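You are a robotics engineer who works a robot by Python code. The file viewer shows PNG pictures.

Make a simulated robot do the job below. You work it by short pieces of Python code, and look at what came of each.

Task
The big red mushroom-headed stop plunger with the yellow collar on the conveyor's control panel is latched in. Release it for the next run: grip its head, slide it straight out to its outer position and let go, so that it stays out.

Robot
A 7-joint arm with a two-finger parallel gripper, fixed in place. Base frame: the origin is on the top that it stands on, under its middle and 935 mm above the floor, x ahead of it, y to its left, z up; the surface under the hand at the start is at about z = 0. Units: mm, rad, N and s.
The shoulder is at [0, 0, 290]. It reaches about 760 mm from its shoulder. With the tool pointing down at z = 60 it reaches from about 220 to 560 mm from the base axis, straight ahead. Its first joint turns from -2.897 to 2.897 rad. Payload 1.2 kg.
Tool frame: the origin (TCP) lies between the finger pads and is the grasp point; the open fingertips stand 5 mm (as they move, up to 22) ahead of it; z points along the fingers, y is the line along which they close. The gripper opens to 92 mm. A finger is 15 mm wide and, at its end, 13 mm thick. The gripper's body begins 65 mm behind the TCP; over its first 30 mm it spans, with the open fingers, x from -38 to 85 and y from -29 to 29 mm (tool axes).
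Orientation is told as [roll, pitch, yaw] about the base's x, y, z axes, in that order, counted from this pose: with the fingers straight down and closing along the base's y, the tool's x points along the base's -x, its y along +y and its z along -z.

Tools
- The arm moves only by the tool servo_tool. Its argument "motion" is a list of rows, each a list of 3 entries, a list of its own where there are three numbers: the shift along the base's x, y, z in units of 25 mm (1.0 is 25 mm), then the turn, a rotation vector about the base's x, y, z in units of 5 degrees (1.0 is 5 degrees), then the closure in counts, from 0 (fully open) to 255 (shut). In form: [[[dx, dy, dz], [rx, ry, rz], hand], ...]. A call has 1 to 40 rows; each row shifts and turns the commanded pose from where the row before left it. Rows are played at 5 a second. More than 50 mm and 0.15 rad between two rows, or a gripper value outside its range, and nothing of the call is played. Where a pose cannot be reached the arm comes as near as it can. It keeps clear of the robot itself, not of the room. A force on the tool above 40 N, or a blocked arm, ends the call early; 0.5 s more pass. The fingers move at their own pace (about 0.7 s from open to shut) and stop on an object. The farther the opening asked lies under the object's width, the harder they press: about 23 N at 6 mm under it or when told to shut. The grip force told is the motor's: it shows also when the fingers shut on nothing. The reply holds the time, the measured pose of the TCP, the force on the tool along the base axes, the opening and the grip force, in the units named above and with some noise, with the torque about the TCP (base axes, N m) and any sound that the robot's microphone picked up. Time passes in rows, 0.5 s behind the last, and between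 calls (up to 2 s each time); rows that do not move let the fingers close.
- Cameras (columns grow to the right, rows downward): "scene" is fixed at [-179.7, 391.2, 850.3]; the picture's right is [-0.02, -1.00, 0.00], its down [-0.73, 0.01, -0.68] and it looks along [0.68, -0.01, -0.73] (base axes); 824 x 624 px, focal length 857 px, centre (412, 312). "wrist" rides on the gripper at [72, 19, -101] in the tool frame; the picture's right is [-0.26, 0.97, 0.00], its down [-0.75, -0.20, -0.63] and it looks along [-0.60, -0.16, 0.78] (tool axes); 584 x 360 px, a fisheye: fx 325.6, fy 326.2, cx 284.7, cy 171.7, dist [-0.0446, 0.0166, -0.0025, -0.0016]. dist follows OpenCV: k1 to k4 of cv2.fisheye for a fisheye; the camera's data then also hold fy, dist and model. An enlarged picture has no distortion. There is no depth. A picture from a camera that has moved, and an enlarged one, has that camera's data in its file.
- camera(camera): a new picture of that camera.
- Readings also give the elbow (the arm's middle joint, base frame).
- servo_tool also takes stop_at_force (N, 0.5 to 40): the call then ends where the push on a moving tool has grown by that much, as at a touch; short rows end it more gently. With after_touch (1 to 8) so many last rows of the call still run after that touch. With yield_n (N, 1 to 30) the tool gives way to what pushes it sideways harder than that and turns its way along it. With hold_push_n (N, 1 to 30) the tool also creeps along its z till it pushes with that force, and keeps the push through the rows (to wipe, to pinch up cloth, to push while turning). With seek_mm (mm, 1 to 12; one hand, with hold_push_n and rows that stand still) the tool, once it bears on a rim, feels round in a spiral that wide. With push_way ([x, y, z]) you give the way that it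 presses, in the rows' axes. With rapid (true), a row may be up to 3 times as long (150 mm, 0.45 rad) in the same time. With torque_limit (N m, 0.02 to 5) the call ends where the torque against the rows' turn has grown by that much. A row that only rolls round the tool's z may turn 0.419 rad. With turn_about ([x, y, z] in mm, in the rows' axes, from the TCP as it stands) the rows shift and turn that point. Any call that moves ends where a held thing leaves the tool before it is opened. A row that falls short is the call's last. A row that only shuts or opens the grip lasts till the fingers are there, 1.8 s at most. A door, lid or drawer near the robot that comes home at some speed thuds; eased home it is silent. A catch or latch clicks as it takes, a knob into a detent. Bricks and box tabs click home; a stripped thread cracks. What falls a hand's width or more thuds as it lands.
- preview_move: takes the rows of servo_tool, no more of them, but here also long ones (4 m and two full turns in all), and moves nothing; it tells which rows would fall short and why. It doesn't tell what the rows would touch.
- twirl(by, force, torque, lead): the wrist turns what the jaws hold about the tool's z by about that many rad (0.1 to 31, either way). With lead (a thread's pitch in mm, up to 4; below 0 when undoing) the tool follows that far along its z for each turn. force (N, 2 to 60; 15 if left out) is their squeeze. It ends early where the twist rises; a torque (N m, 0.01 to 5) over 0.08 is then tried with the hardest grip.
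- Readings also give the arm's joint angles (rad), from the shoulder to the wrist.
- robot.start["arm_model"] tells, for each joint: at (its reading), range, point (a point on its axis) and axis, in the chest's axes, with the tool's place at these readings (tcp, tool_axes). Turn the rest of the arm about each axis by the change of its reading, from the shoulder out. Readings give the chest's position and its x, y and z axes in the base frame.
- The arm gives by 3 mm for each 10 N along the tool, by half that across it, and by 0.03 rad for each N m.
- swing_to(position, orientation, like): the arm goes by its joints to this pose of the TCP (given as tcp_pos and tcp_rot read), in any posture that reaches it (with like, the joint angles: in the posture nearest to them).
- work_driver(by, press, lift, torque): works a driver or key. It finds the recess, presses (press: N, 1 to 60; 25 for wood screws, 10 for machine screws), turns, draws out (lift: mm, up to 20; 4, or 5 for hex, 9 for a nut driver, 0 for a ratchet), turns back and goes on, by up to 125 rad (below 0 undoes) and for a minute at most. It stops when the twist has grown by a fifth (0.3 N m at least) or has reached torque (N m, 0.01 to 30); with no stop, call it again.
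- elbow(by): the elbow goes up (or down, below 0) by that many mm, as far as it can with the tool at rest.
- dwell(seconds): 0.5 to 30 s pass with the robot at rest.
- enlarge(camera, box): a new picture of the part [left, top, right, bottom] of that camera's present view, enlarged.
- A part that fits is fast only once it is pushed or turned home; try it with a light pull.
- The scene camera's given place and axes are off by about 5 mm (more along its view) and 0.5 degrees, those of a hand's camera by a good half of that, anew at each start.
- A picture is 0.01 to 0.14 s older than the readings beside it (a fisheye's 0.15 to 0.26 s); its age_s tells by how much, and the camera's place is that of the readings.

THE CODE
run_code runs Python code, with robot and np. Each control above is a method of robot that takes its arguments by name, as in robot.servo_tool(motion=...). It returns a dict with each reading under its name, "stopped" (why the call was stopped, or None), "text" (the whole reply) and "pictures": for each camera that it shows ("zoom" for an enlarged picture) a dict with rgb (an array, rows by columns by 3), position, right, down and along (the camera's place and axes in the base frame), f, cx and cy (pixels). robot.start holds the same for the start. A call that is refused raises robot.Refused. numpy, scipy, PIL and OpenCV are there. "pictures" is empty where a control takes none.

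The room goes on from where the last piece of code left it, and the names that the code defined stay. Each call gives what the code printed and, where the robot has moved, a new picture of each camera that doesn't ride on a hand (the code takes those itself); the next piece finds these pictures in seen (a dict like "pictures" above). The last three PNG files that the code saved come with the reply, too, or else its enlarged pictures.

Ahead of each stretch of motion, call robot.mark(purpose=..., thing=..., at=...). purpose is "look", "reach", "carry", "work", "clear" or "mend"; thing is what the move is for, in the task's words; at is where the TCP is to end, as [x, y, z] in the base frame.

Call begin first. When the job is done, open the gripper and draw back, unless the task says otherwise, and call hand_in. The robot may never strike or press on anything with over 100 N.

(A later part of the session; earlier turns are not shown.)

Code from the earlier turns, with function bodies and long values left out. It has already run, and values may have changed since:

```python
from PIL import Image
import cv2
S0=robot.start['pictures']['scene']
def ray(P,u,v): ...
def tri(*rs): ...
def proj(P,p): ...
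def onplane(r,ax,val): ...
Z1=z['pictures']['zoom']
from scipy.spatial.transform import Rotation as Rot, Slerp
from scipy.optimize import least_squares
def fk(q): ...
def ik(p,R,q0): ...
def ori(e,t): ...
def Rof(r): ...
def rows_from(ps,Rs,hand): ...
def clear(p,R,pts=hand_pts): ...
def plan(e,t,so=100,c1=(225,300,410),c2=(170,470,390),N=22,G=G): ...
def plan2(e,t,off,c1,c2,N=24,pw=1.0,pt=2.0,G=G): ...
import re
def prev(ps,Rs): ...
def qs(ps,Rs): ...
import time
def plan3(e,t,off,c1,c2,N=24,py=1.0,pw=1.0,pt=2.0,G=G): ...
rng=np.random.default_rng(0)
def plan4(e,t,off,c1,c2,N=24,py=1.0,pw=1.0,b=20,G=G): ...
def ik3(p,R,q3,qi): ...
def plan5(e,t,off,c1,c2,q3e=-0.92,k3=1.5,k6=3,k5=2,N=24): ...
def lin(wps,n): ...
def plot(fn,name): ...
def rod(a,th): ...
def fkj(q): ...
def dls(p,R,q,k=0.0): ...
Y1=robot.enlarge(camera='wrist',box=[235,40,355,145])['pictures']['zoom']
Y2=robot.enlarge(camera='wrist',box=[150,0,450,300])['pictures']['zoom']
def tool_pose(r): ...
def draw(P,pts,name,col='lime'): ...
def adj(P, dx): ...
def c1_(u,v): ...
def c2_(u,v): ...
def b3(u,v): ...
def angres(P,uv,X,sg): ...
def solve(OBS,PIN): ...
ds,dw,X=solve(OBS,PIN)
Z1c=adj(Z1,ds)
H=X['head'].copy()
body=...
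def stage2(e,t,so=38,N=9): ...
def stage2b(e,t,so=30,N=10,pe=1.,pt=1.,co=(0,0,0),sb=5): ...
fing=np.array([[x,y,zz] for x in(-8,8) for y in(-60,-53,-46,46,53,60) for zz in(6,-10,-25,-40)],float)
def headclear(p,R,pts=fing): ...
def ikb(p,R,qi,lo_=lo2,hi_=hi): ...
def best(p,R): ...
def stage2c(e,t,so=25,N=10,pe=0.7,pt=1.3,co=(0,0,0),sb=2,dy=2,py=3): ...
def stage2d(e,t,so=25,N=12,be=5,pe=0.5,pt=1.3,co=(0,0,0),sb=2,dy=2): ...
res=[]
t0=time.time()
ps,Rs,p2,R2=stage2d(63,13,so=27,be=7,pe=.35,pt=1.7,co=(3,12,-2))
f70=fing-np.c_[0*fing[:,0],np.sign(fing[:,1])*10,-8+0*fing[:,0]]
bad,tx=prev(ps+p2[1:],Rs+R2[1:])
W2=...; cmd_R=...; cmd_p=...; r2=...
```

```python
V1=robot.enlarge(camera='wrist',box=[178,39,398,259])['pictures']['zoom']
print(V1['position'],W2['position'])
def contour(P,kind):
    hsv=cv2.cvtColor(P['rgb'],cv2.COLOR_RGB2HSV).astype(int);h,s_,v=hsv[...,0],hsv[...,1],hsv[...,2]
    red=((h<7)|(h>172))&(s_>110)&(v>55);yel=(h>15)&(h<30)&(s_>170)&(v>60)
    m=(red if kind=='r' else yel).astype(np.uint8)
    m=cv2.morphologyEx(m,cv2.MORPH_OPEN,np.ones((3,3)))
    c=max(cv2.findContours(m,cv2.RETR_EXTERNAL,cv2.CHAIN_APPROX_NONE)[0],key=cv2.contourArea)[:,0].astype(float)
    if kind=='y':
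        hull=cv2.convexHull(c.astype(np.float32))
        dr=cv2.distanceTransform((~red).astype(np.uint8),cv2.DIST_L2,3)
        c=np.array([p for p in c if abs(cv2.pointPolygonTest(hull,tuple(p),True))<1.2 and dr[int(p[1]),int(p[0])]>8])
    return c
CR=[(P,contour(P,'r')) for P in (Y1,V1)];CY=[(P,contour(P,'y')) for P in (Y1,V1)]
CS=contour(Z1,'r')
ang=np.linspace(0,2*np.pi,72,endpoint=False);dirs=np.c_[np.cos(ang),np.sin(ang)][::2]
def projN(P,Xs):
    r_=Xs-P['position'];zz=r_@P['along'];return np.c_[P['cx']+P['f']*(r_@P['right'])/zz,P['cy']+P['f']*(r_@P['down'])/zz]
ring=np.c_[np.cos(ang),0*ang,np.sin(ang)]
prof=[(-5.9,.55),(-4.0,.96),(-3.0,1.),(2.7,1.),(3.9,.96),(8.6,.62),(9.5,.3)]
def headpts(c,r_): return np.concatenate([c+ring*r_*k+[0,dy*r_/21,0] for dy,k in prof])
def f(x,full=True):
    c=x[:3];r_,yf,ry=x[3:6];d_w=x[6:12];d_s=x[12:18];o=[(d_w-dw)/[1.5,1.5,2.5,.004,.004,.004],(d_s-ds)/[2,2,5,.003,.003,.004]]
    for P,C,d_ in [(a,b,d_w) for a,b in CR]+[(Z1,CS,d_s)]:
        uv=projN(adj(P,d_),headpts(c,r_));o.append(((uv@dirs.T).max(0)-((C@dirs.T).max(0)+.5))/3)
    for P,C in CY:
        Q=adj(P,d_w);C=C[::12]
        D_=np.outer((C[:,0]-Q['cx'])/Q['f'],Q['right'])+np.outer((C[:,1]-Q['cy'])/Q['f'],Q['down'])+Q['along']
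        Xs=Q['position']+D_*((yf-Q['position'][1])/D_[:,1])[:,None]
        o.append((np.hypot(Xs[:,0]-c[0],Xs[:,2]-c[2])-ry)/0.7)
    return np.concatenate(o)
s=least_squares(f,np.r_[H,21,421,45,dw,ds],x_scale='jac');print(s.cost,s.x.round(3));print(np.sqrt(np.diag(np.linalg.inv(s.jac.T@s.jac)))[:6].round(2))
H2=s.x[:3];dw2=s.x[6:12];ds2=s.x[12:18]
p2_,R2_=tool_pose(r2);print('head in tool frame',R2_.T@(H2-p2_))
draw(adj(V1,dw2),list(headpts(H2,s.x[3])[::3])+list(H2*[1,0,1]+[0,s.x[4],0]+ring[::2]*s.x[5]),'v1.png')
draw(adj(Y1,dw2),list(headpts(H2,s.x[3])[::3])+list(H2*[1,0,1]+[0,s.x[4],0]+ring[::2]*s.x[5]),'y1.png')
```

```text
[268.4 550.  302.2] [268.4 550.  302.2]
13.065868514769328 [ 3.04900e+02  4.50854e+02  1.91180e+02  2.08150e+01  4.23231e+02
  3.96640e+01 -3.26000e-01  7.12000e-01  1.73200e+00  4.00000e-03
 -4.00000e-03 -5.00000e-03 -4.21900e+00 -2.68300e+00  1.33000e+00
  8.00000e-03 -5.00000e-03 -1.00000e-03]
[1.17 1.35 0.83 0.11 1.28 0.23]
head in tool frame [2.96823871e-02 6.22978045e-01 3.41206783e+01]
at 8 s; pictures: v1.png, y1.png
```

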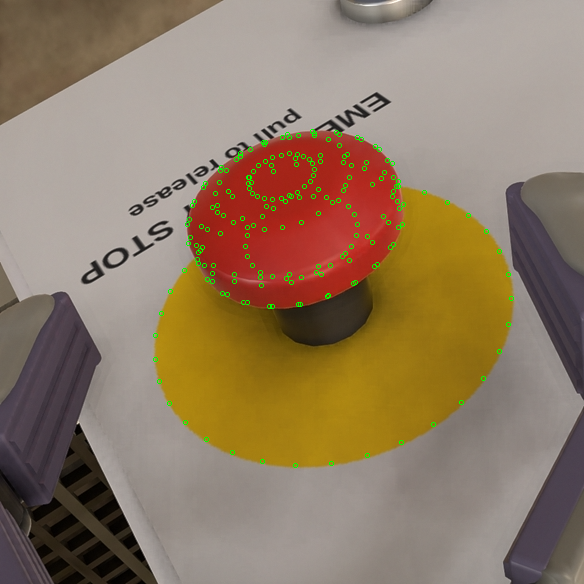

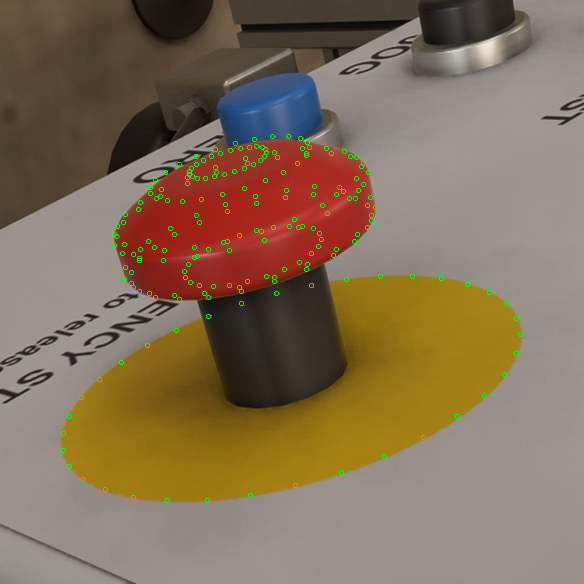

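```python
BH=np.array([650,423.2,302.])
off_m=0.7*(p2_-cmd_p)
for e in (63,61,59,57):
  for t in (13,12):
    Rg=ori(e,t);g=H2+[0,1,0]-2*Rg[:,2]-off_m
    ps,Rs=lin([(cmd_p,cmd_R),(g,Rg),(g+[0,30,0],Rg)],[6,30])
    bad,tx=prev(ps,Rs);print(e,t,round(clear(g+off_m,Rg,body),1),bad[:3],tx[-150:])
```

```text
63 13 6.7 [34]  by 3.0 mm and 0.0 rad; no clear posture reaches the last pose from here; it does with the tool turned by [0.471, 0.0, 0.244] rad about the base axes)
63 12 5.4 [] every row is in reach
61 13 6.7 [32, 36]  by 3.0 mm and 0.0 rad; no clear posture reaches the last pose from here; it does with the tool turned by [0.227, 0.0, 0.122] rad about the base axes)
61 12 5.4 [35]  by 3.0 mm and 0.0 rad; no clear posture reaches the last pose from here; it does with the tool turned by [0.227, 0.0, 0.122] rad about the base axes)
59 13 6.7 [] every row is in reach
59 12 5.4 [] every row is in reach
57 13 6.7 [] every row is in reach
57 12 5.4 [] every row is in reach
at 8 s; pictures: scene
```

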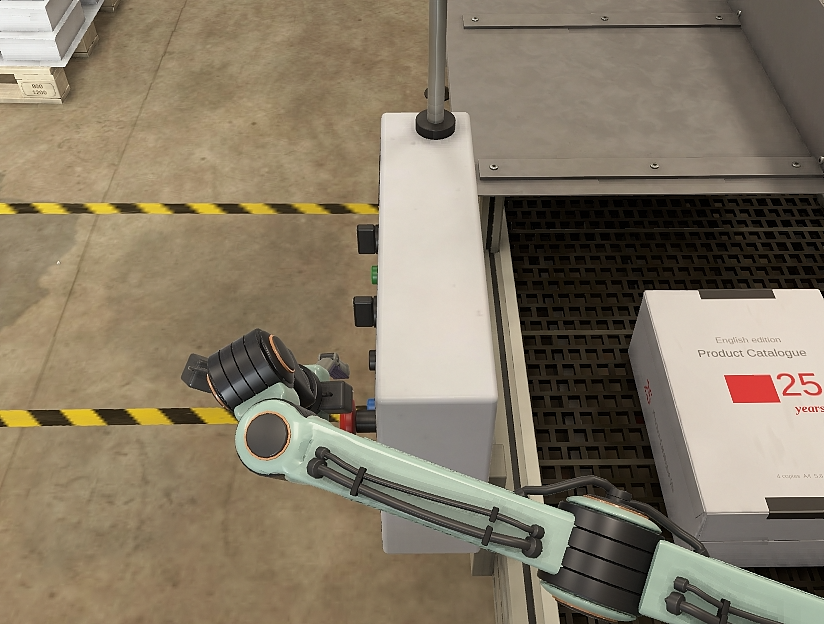

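```python
Rg=ori(59,13);g=H2+[0,1,0]-2*Rg[:,2]-off_m
l=np.linspace(0,1,8);s_=0.5*l+0.5*(3*l**2-2*l**3)
sl=Slerp([0,1],Rot.from_matrix([cmd_R,Rg]))
ps=[cmd_p+(g-cmd_p)*u for u in s_];Rs=[sl(u).as_matrix() for u in s_]
bad,tx=prev(ps,Rs);print(bad)
if not bad:
    robot.mark(purpose='reach',thing='red stop plunger',at=g.round(1).tolist())
    r3=robot.servo_tool(motion=rows_from(ps,Rs,np.linspace(57,98,7)),stop_at_force=7);print(r3['text'])
    if r3['stopped'] is None and np.linalg.norm(np.array(r3['tcp_pos'])-g)<3:
        cmd_p,cmd_R=g.copy(),Rg.copy()
        r4=robot.servo_tool(motion=[[[0,0,0],[0,0,0],255]]);print(r4['text'])
W3=robot.camera(camera='wrist')['pictures']['wrist']
Image.fromarray(W3['rgb']).resize((1752,1080),Image.LANCZOS).save('w3.png')
V2=robot.enlarge(camera='wrist',box=[178,50,398,270])['pictures']['zoom'];Image.fromarray(V2['rgb']).save('v2.png')
```

```text
[]
time: 10.1
tcp_pos: [303.9, 452.8, 194.2]
tcp_rot: [0.551, -0.196, -1.69]
force: [-1.1, 0.5, 0.2]
moment: [0.02, 0.01, -0.01]
finger_gap: 56.3
gripper_force: 0.1
joint angles: [-1.333, 1.326, -0.489, 0.386, 0.942, 1.438, 1.895]
elbow: [80.8, 278.5, 335.3]
joints allow a turn about the tool's z of: [1.047, 0.0]
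chest position: [0.8, 0.4, 290.3]
chest axes: [[1.0, 0.0, 0.0], [0.0, 1.0, 0.0], [0.0, 0.0, 1.0]]
time: 10.9
tcp_pos: [303.4, 452.9, 194.1]
tcp_rot: [0.551, -0.197, -1.69]
force: [-0.8, 0.8, 0.9]
mean force: [-0.47, -0.12, -0.01]
moment: [0.04, 0.15, -0.01]
finger_gap: 41.4
gripper_force: 23.2
joint angles: [-1.335, 1.326, -0.489, 0.386, 0.944, 1.438, 1.894]
elbow: [80.8, 278.5, 335.3]
joints allow a turn about the tool's z of: [1.047, 0.0]
chest position: [0.8, 0.4, 290.3]
chest axes: [[1.0, 0.0, 0.0], [0.0, 1.0, 0.0], [0.0, 0.0, 1.0]]
at 11 s; pictures: scene, w3.png, v2.png
```

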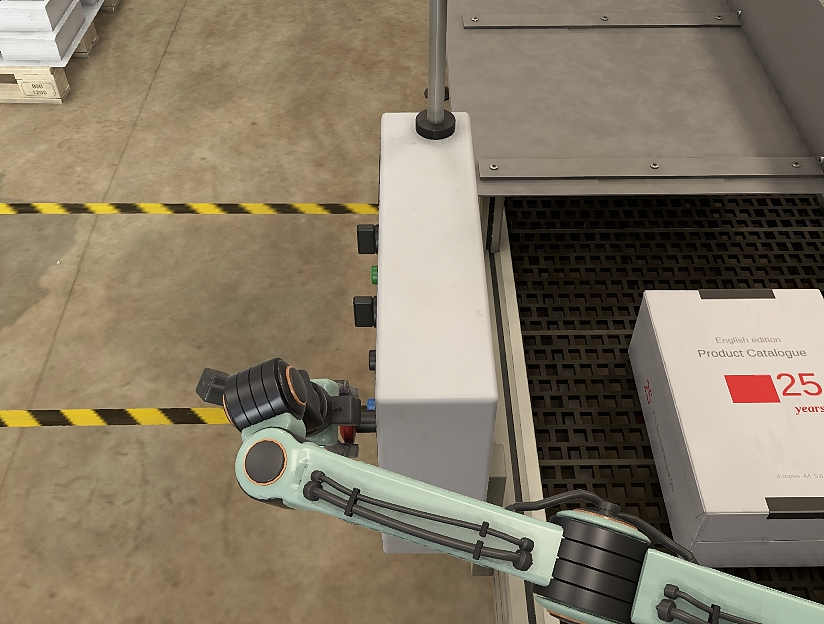

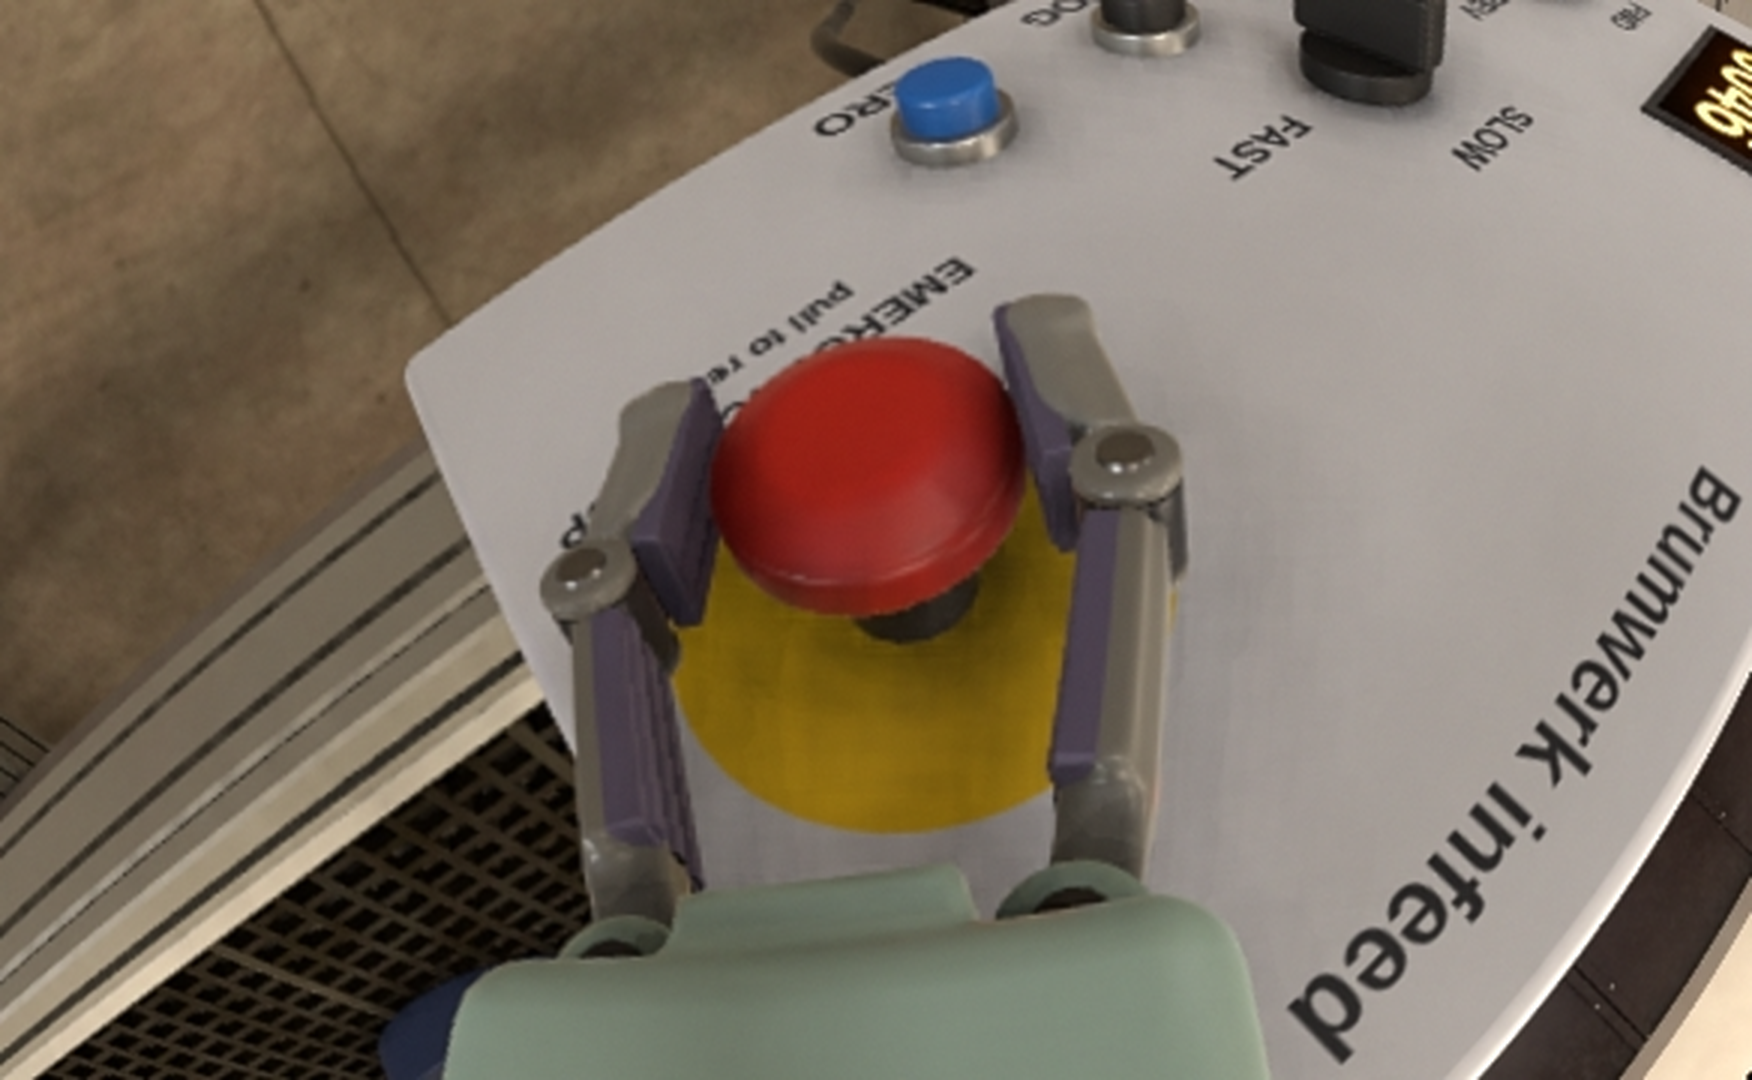

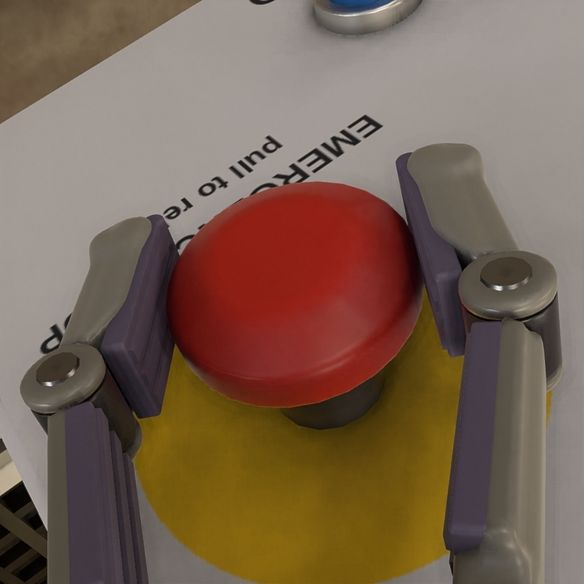

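```python
rows=[[[0,1.2/25,0],[0,0,0],255] for _ in range(18)]
print(robot.preview_move(motion=rows)['text'])
robot.mark(purpose='work',thing='red stop plunger',at=(cmd_p+[0,15,0]).round(1).tolist())
r5=robot.servo_tool(motion=rows,stop_at_force=18);print(r5['text'])
V3=robot.enlarge(camera='wrist',box=[178,50,398,270])['pictures']['zoom'];Image.fromarray(V3['rgb']).save('v3.png')
Z3=robot.enlarge(camera='scene',box=[310,360,430,470])['pictures']['zoom'];Image.fromarray(Z3['rgb']).save('z3.png')
```

```text
every row is in reach
time: 13.5
tcp_pos: [304.0, 461.1, 193.0]
tcp_rot: [0.552, -0.196, -1.691]
force: [1.1, 4.3, -0.3]
moment: [-0.13, 0.0, -0.08]
finger_gap: 41.4
gripper_force: 23.2
joint angles: [-1.321, 1.358, -0.557, 0.316, 0.764, 1.515, 2.054]
elbow: [87.7, 275.1, 326.4]
joints allow a turn about the tool's z of: [0.873, -0.349]
chest position: [0.8, 0.4, 290.3]
chest axes: [[1.0, 0.0, 0.0], [0.0, 1.0, 0.0], [0.0, 0.0, 1.0]]
heard: click
stopped in row 10: the force on the tool changed by as much as was asked; the commanded pose now lies on the row's line, as far along as the tool got
at 14 s; pictures: scene, v3.png, z3.png
```

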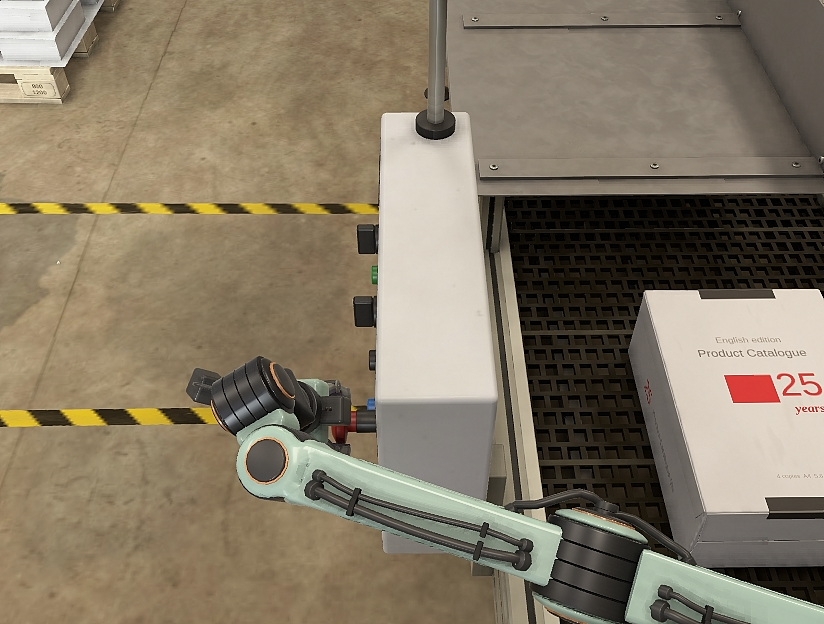

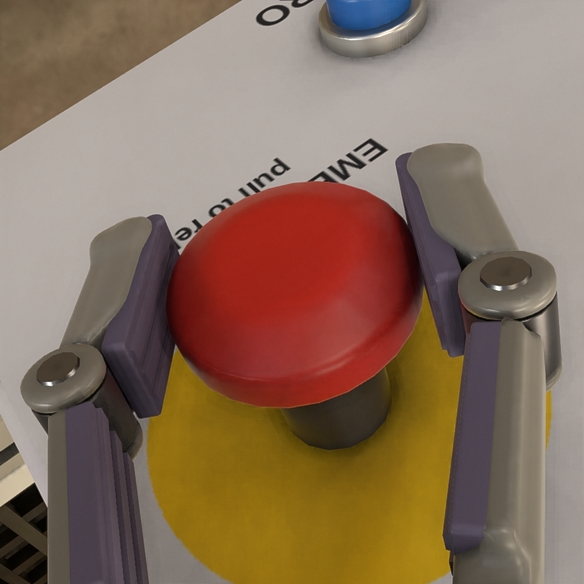

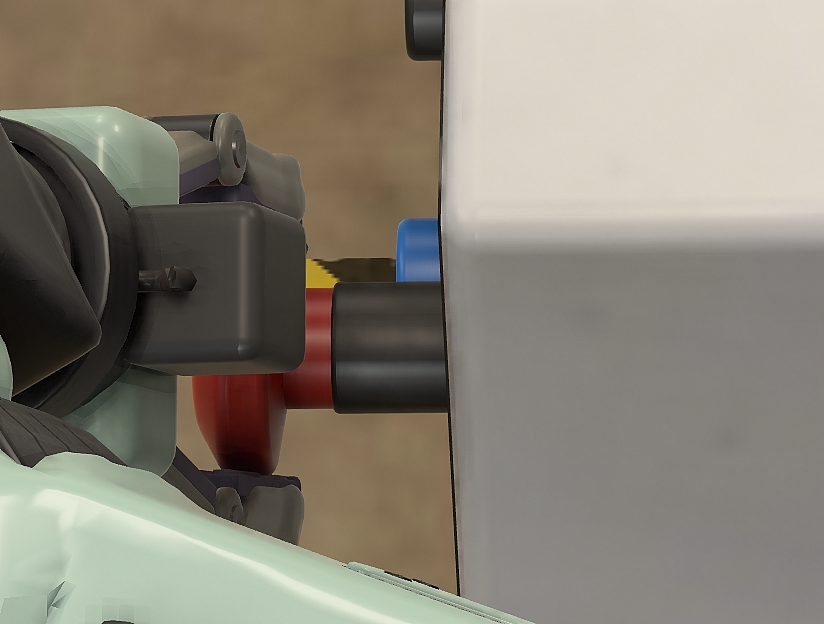

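```python
robot.mark(purpose='work',thing='red stop plunger',at=(np.array(r5['tcp_pos'])+[0,2,0]).round(1).tolist())
r6=robot.servo_tool(motion=[[[0,0.9/25,0],[0,0,0],255] for _ in range(3)]+[[[0,0,0],[0,0,0],255]]*2,stop_at_force=24);print(r6['text'])
Z4=robot.enlarge(camera='scene',box=[310,360,430,470])['pictures']['zoom'];Image.fromarray(Z4['rgb']).save('z4.png')
def tipx(P,row):
    a=P['rgb'][row].astype(int);m=(a[:,0]>1.9*a[:,1])&(a[:,0]>45);i=np.where(m)[0];return i.min(),i.max()
for row in (420,440,460): print(row,tipx(Z1,row),tipx(Z3,row),tipx(Z4,row))
```

```text
time: 15.1
tcp_pos: [304.1, 461.3, 192.9]
tcp_rot: [0.551, -0.2, -1.695]
force: [0.4, 1.0, -0.3]
mean force: [-7.36, -21.43, 2.95]
moment: [-0.08, 0.17, -0.04]
finger_gap: 41.4
gripper_force: 23.0
joint angles: [-1.319, 1.361, -0.567, 0.309, 0.735, 1.527, 2.082]
elbow: [87.9, 275.5, 325.6]
joints allow a turn about the tool's z of: [0.873, -0.349]
chest position: [0.8, 0.4, 290.3]
chest axes: [[1.0, 0.0, 0.0], [0.0, 1.0, 0.0], [0.0, 0.0, 1.0]]
stopped in row 5: the force on the tool changed by as much as was asked; the commanded pose now lies on the row's line, as far along as the tool got
420 (np.int64(245), np.int64(317)) (np.int64(199), np.int64(268)) (np.int64(198), np.int64(267))
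440 (np.int64(254), np.int64(317)) (np.int64(211), np.int64(269)) (np.int64(210), np.int64(268))
460 (np.int64(265), np.int64(317)) (np.int64(221), np.int64(268)) (np.int64(220), np.int64(267))
at 15 s; pictures: scene, z4.png
```

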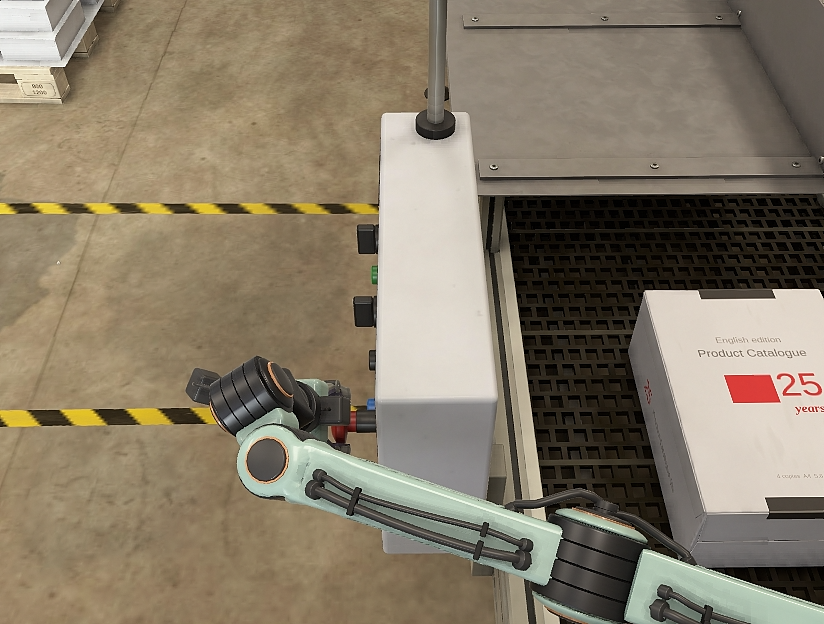

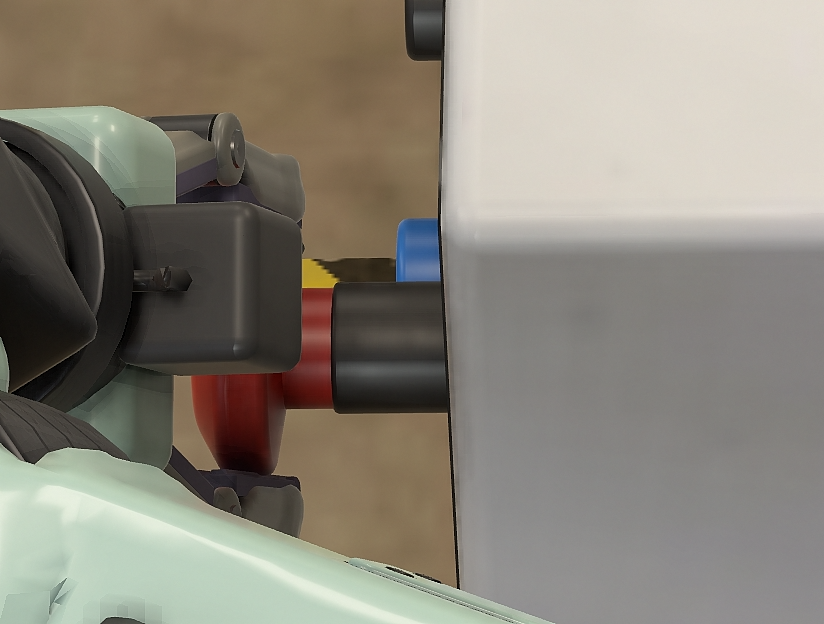

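```python
H=H2+[0,8.2,0]
pc,Rc=tool_pose(r6)
def retreat(end,ee,te,pt=1.0,be=5,N=12):
    l=np.linspace(0,1,N+1);s=0.3*l+0.7*(3*l**2-2*l**3)
    end=np.array(end,float);c=pc+[-18,2,45]
    ps=[(1-u)**2*pc+2*u*(1-u)*c+u*u*end for u in s]
    Rs=[ori(59+(ee-59)*u+be*4*u*(1-u),13+(te-13)*(1-(1-u)**(1/pt))) for u in s]
    return ps,Rs
opts=[]
for end,ee,te in (((250,466,300),66,-2),((245,465,295),64,-2),((255,468,305),68,-3)):
  for pt in (1,.7):
    ps,Rs=retreat(end,ee,te,pt)
    bad,tx=prev(ps,Rs);c=min(clear(p,R,body) for p,R in zip(ps,Rs));hc=min(headclear(p,R,f70) for p,R in zip(ps,Rs))
    print(end,ee,te,pt,round(c,1),round(hc,1),round(headclear(ps[-1],Rs[-1])),round(clear(ps[-1],Rs[-1],body)),bad,tx[-120:])
    if not bad: opts.append((c,ps,Rs))
if opts and max(o[0] for o in opts)>10:
    c,ps,Rs=max(opts,key=lambda o:o[0])
    rows=[[[0,0,0],[0,0,0],0]]*3+rows_from(ps,Rs,0)
    robot.mark(purpose='clear',thing='red stop plunger',at=ps[-1].round(1).tolist())
    r7=robot.servo_tool(motion=rows);print(r7['text'])
    W4=robot.camera(camera='wrist')['pictures']['wrist']
    Image.fromarray(W4['rgb']).resize((1752,1080),Image.LANCZOS).save('w4.png')
    Z5=robot.enlarge(camera='scene',box=[310,360,430,470])['pictures']['zoom'];Image.fromarray(Z5['rgb']).save('z5.png')
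```

```text
(250, 466, 300) 66 -2 1 9.3 13.8 101 36 [] every row is in reach
(250, 466, 300) 66 -2 0.7 6.8 13.8 101 36 [] every row is in reach
(245, 465, 295) 64 -2 1 8.6 13.8 98 35 [12]  posture reaches the last pose from here; it does with the tool turned by [0.157, 0.192, 0.087] rad about the base axes)
(245, 465, 295) 64 -2 0.7 6.2 13.8 98 35 [12]  posture reaches the last pose from here; it does with the tool turned by [0.157, 0.192, 0.087] rad about the base axes)
(255, 468, 305) 68 -3 1 8.7 13.8 104 38 [] every row is in reach
(255, 468, 305) 68 -3 0.7 6.2 13.8 104 38 [] every row is in reach
at 15 s; pictures: scene
```

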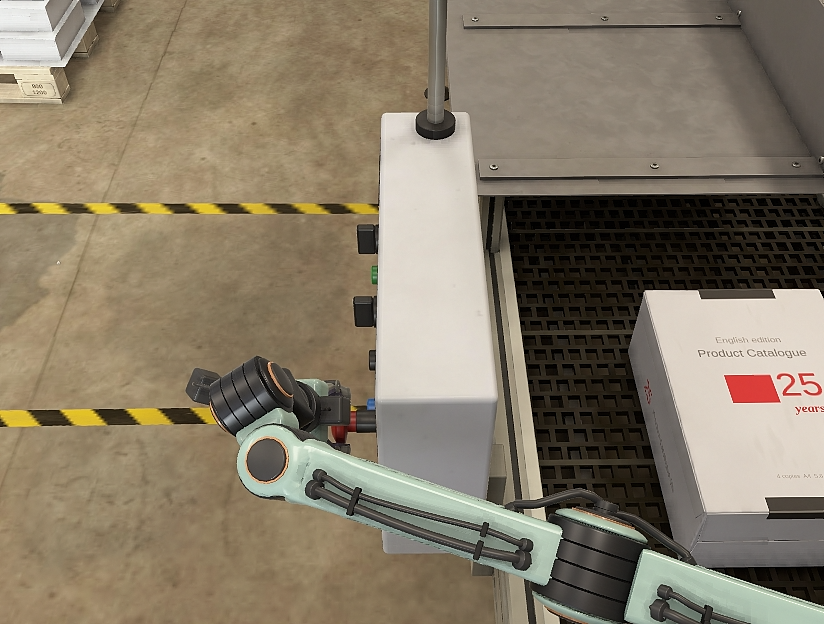

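```python
def retreat(end,ee,te,pt=1.0,cy=2,be=5,N=12):
    l=np.linspace(0,1,N+1);s=0.3*l+0.7*(3*l**2-2*l**3)
    end=np.array(end,float);c=pc+[-18,cy,45]
    ps=[(1-u)**2*pc+2*u*(1-u)*c+u*u*end for u in s]
    Rs=[ori(59+(ee-59)*u+be*4*u*(1-u),13+(te-13)*u**pt) for u in s]
    return ps,Rs
opts=[]
for end,ee,te in (((250,468,300),66,-3),((255,472,305),68,-4)):
  for pt,cy in ((1,8),(1,12),(1.3,6),(1.3,10)):
    ps,Rs=retreat(end,ee,te,pt,cy)
    bad,tx=prev(ps,Rs);c=min(clear(p,R,body) for p,R in zip(ps,Rs));hc=min(headclear(p,R,f70) for p,R in zip(ps,Rs))
    print(end,ee,te,pt,cy,round(c,1),round(hc,1),bad)
    if not bad: opts.append((c,ps,Rs))
if opts and max(o[0] for o in opts)>10:
    c,ps,Rs=max(opts,key=lambda o:o[0])
    rows=[[[0,0,0],[0,0,0],0]]*3+rows_from(ps,Rs,0)
    robot.mark(purpose='clear',thing='red stop plunger',at=ps[-1].round(1).tolist())
    r7=robot.servo_tool(motion=rows);print(r7['text'])
    W4=robot.camera(camera='wrist')['pictures']['wrist']
    Image.fromarray(W4['rgb']).resize((1752,1080),Image.LANCZOS).save('w4.png')
    Z5=robot.enlarge(camera='scene',box=[310,360,430,470])['pictures']['zoom'];Image.fromarray(Z5['rgb']).save('z5.png')
```

```text
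(250, 468, 300) 66 -3 1 8 12.0 13.8 []
(250, 468, 300) 66 -3 1 12 13.9 13.8 []
(250, 468, 300) 66 -3 1.3 6 12.9 13.8 []
(250, 468, 300) 66 -3 1.3 10 14.8 13.8 []
(255, 472, 305) 68 -4 1 8 12.0 13.8 []
(255, 472, 305) 68 -4 1 12 14.0 13.8 []
(255, 472, 305) 68 -4 1.3 6 13.0 13.8 []
(255, 472, 305) 68 -4 1.3 10 14.9 13.8 []
time: 19.2
tcp_pos: [256.0, 471.1, 305.0]
tcp_rot: [0.386, 0.056, -1.543]
force: [0.7, -0.6, 0.0]
moment: [-0.04, 0.0, -0.01]
finger_gap: 91.8
gripper_force: 0.1
joint angles: [-1.333, 0.962, -0.183, 0.541, 1.052, 1.349, 1.738]
elbow: [64.4, 246.8, 432.9]
joints allow a turn about the tool's z of: [0.524, -1.047]
chest position: [0.8, 0.4, 290.3]
chest axes: [[1.0, 0.0, 0.0], [0.0, 1.0, 0.0], [0.0, 0.0, 1.0]]
at 19 s; pictures: scene, w4.png, z5.png
```

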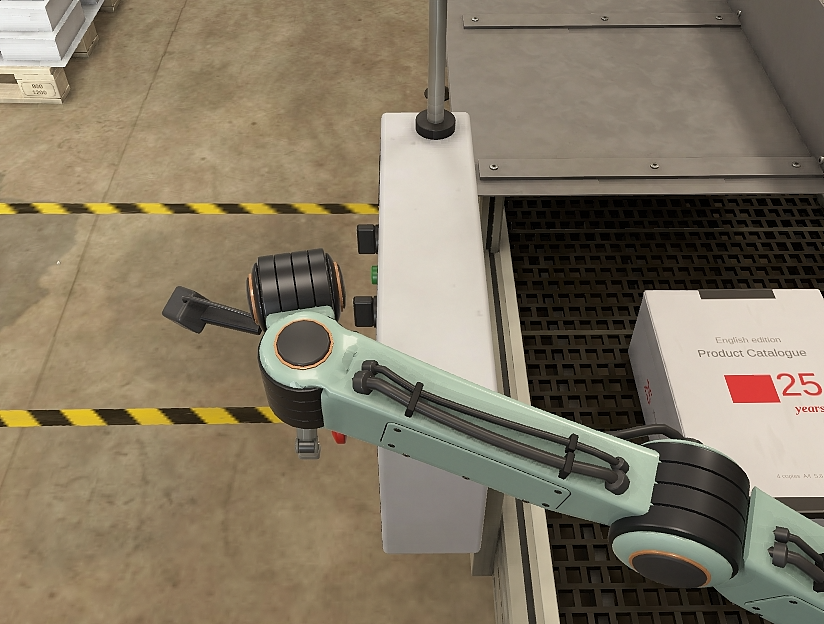

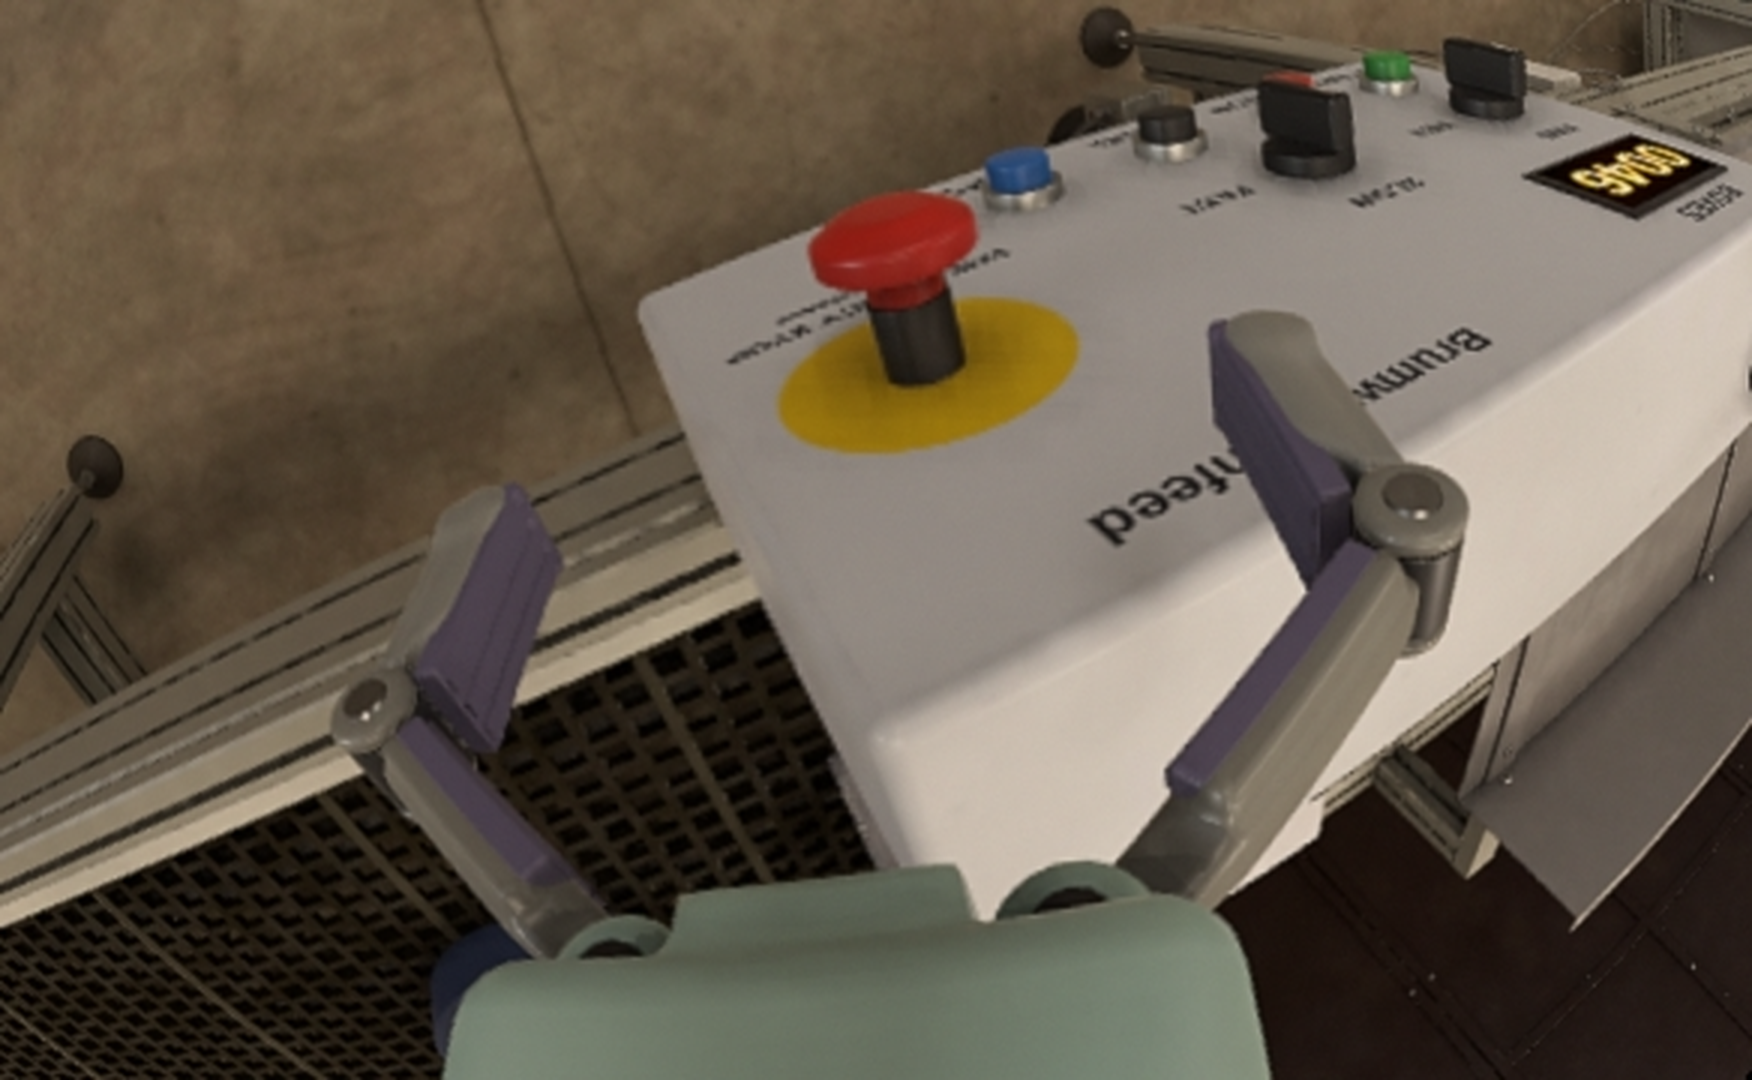

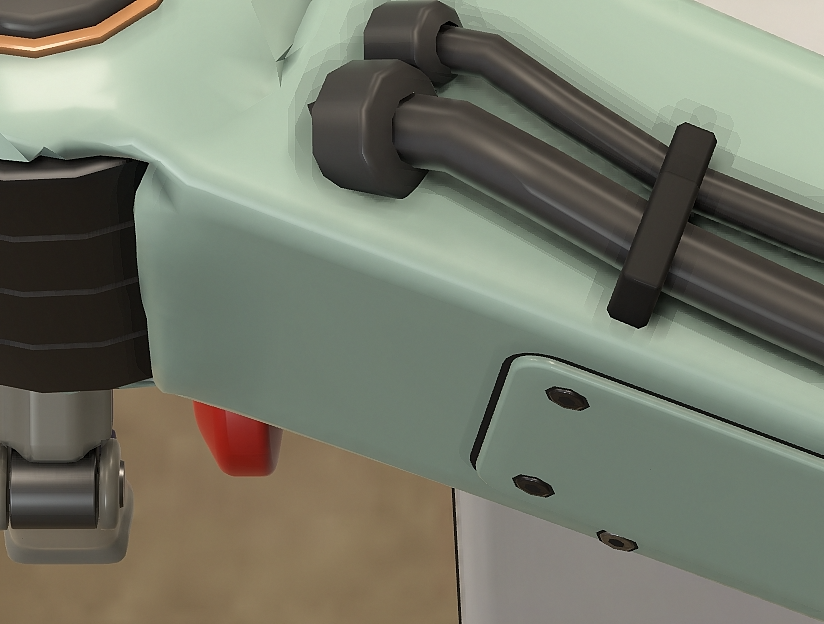

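```python
Z6=robot.enlarge(camera='scene',box=[310,360,430,470])['pictures']['zoom']
for row in (445,460,468): print(row,'latched',tipx(Z1,row),'at stop',tipx(Z4,row),'now',tipx(Z6,row))
V5=robot.enlarge(camera='wrist',box=[240,40,380,165])['pictures']['zoom'];Image.fromarray(V5['rgb']).save('v5.png')
```

```text
445 latched (np.int64(257), np.int64(317)) at stop (np.int64(213), np.int64(268)) now (np.int64(208), np.int64(268))
460 latched (np.int64(265), np.int64(317)) at stop (np.int64(220), np.int64(267)) now (np.int64(217), np.int64(268))
Traceback (most recent call last):
  File "code44", line 3, in <module>
    for row in (445,460,468): print(row,'latched',tipx(Z1,row),'at stop',tipx(Z4,row),'now',tipx(Z6,row))
                                                                         ~~~~^^^^^^^^
  File "code41", line 6, in tipx
    a=P['rgb'][row].astype(int);m=(a[:,0]>1.9*a[:,1])&(a[:,0]>45);i=np.where(m)[0];return i.min(),i.max()
                                                                                          ~~~~~^^
ValueError: zero-size array to reduction operation minimum which has no identity
at 19 s; pictures: 854_zoom.png
```

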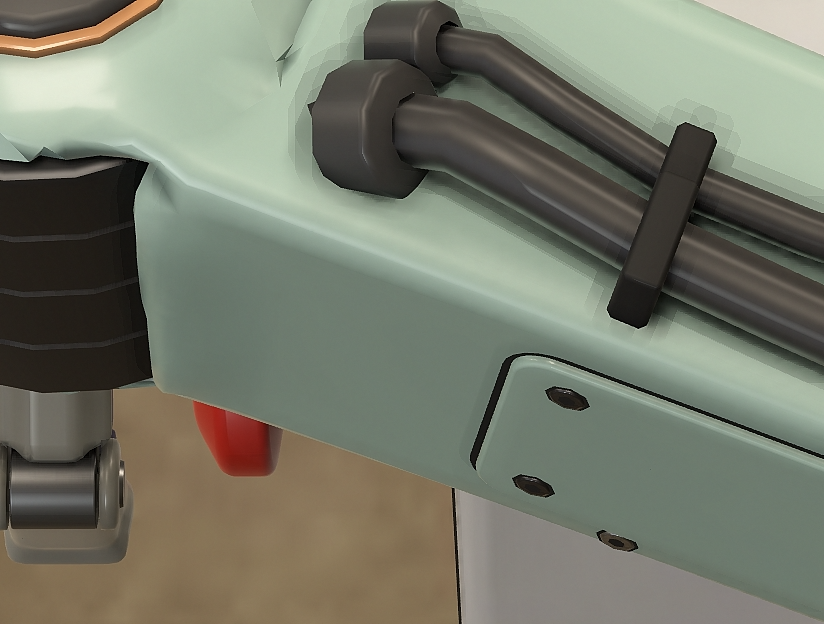

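Request:
hand_in()

```text
Handed in.
```

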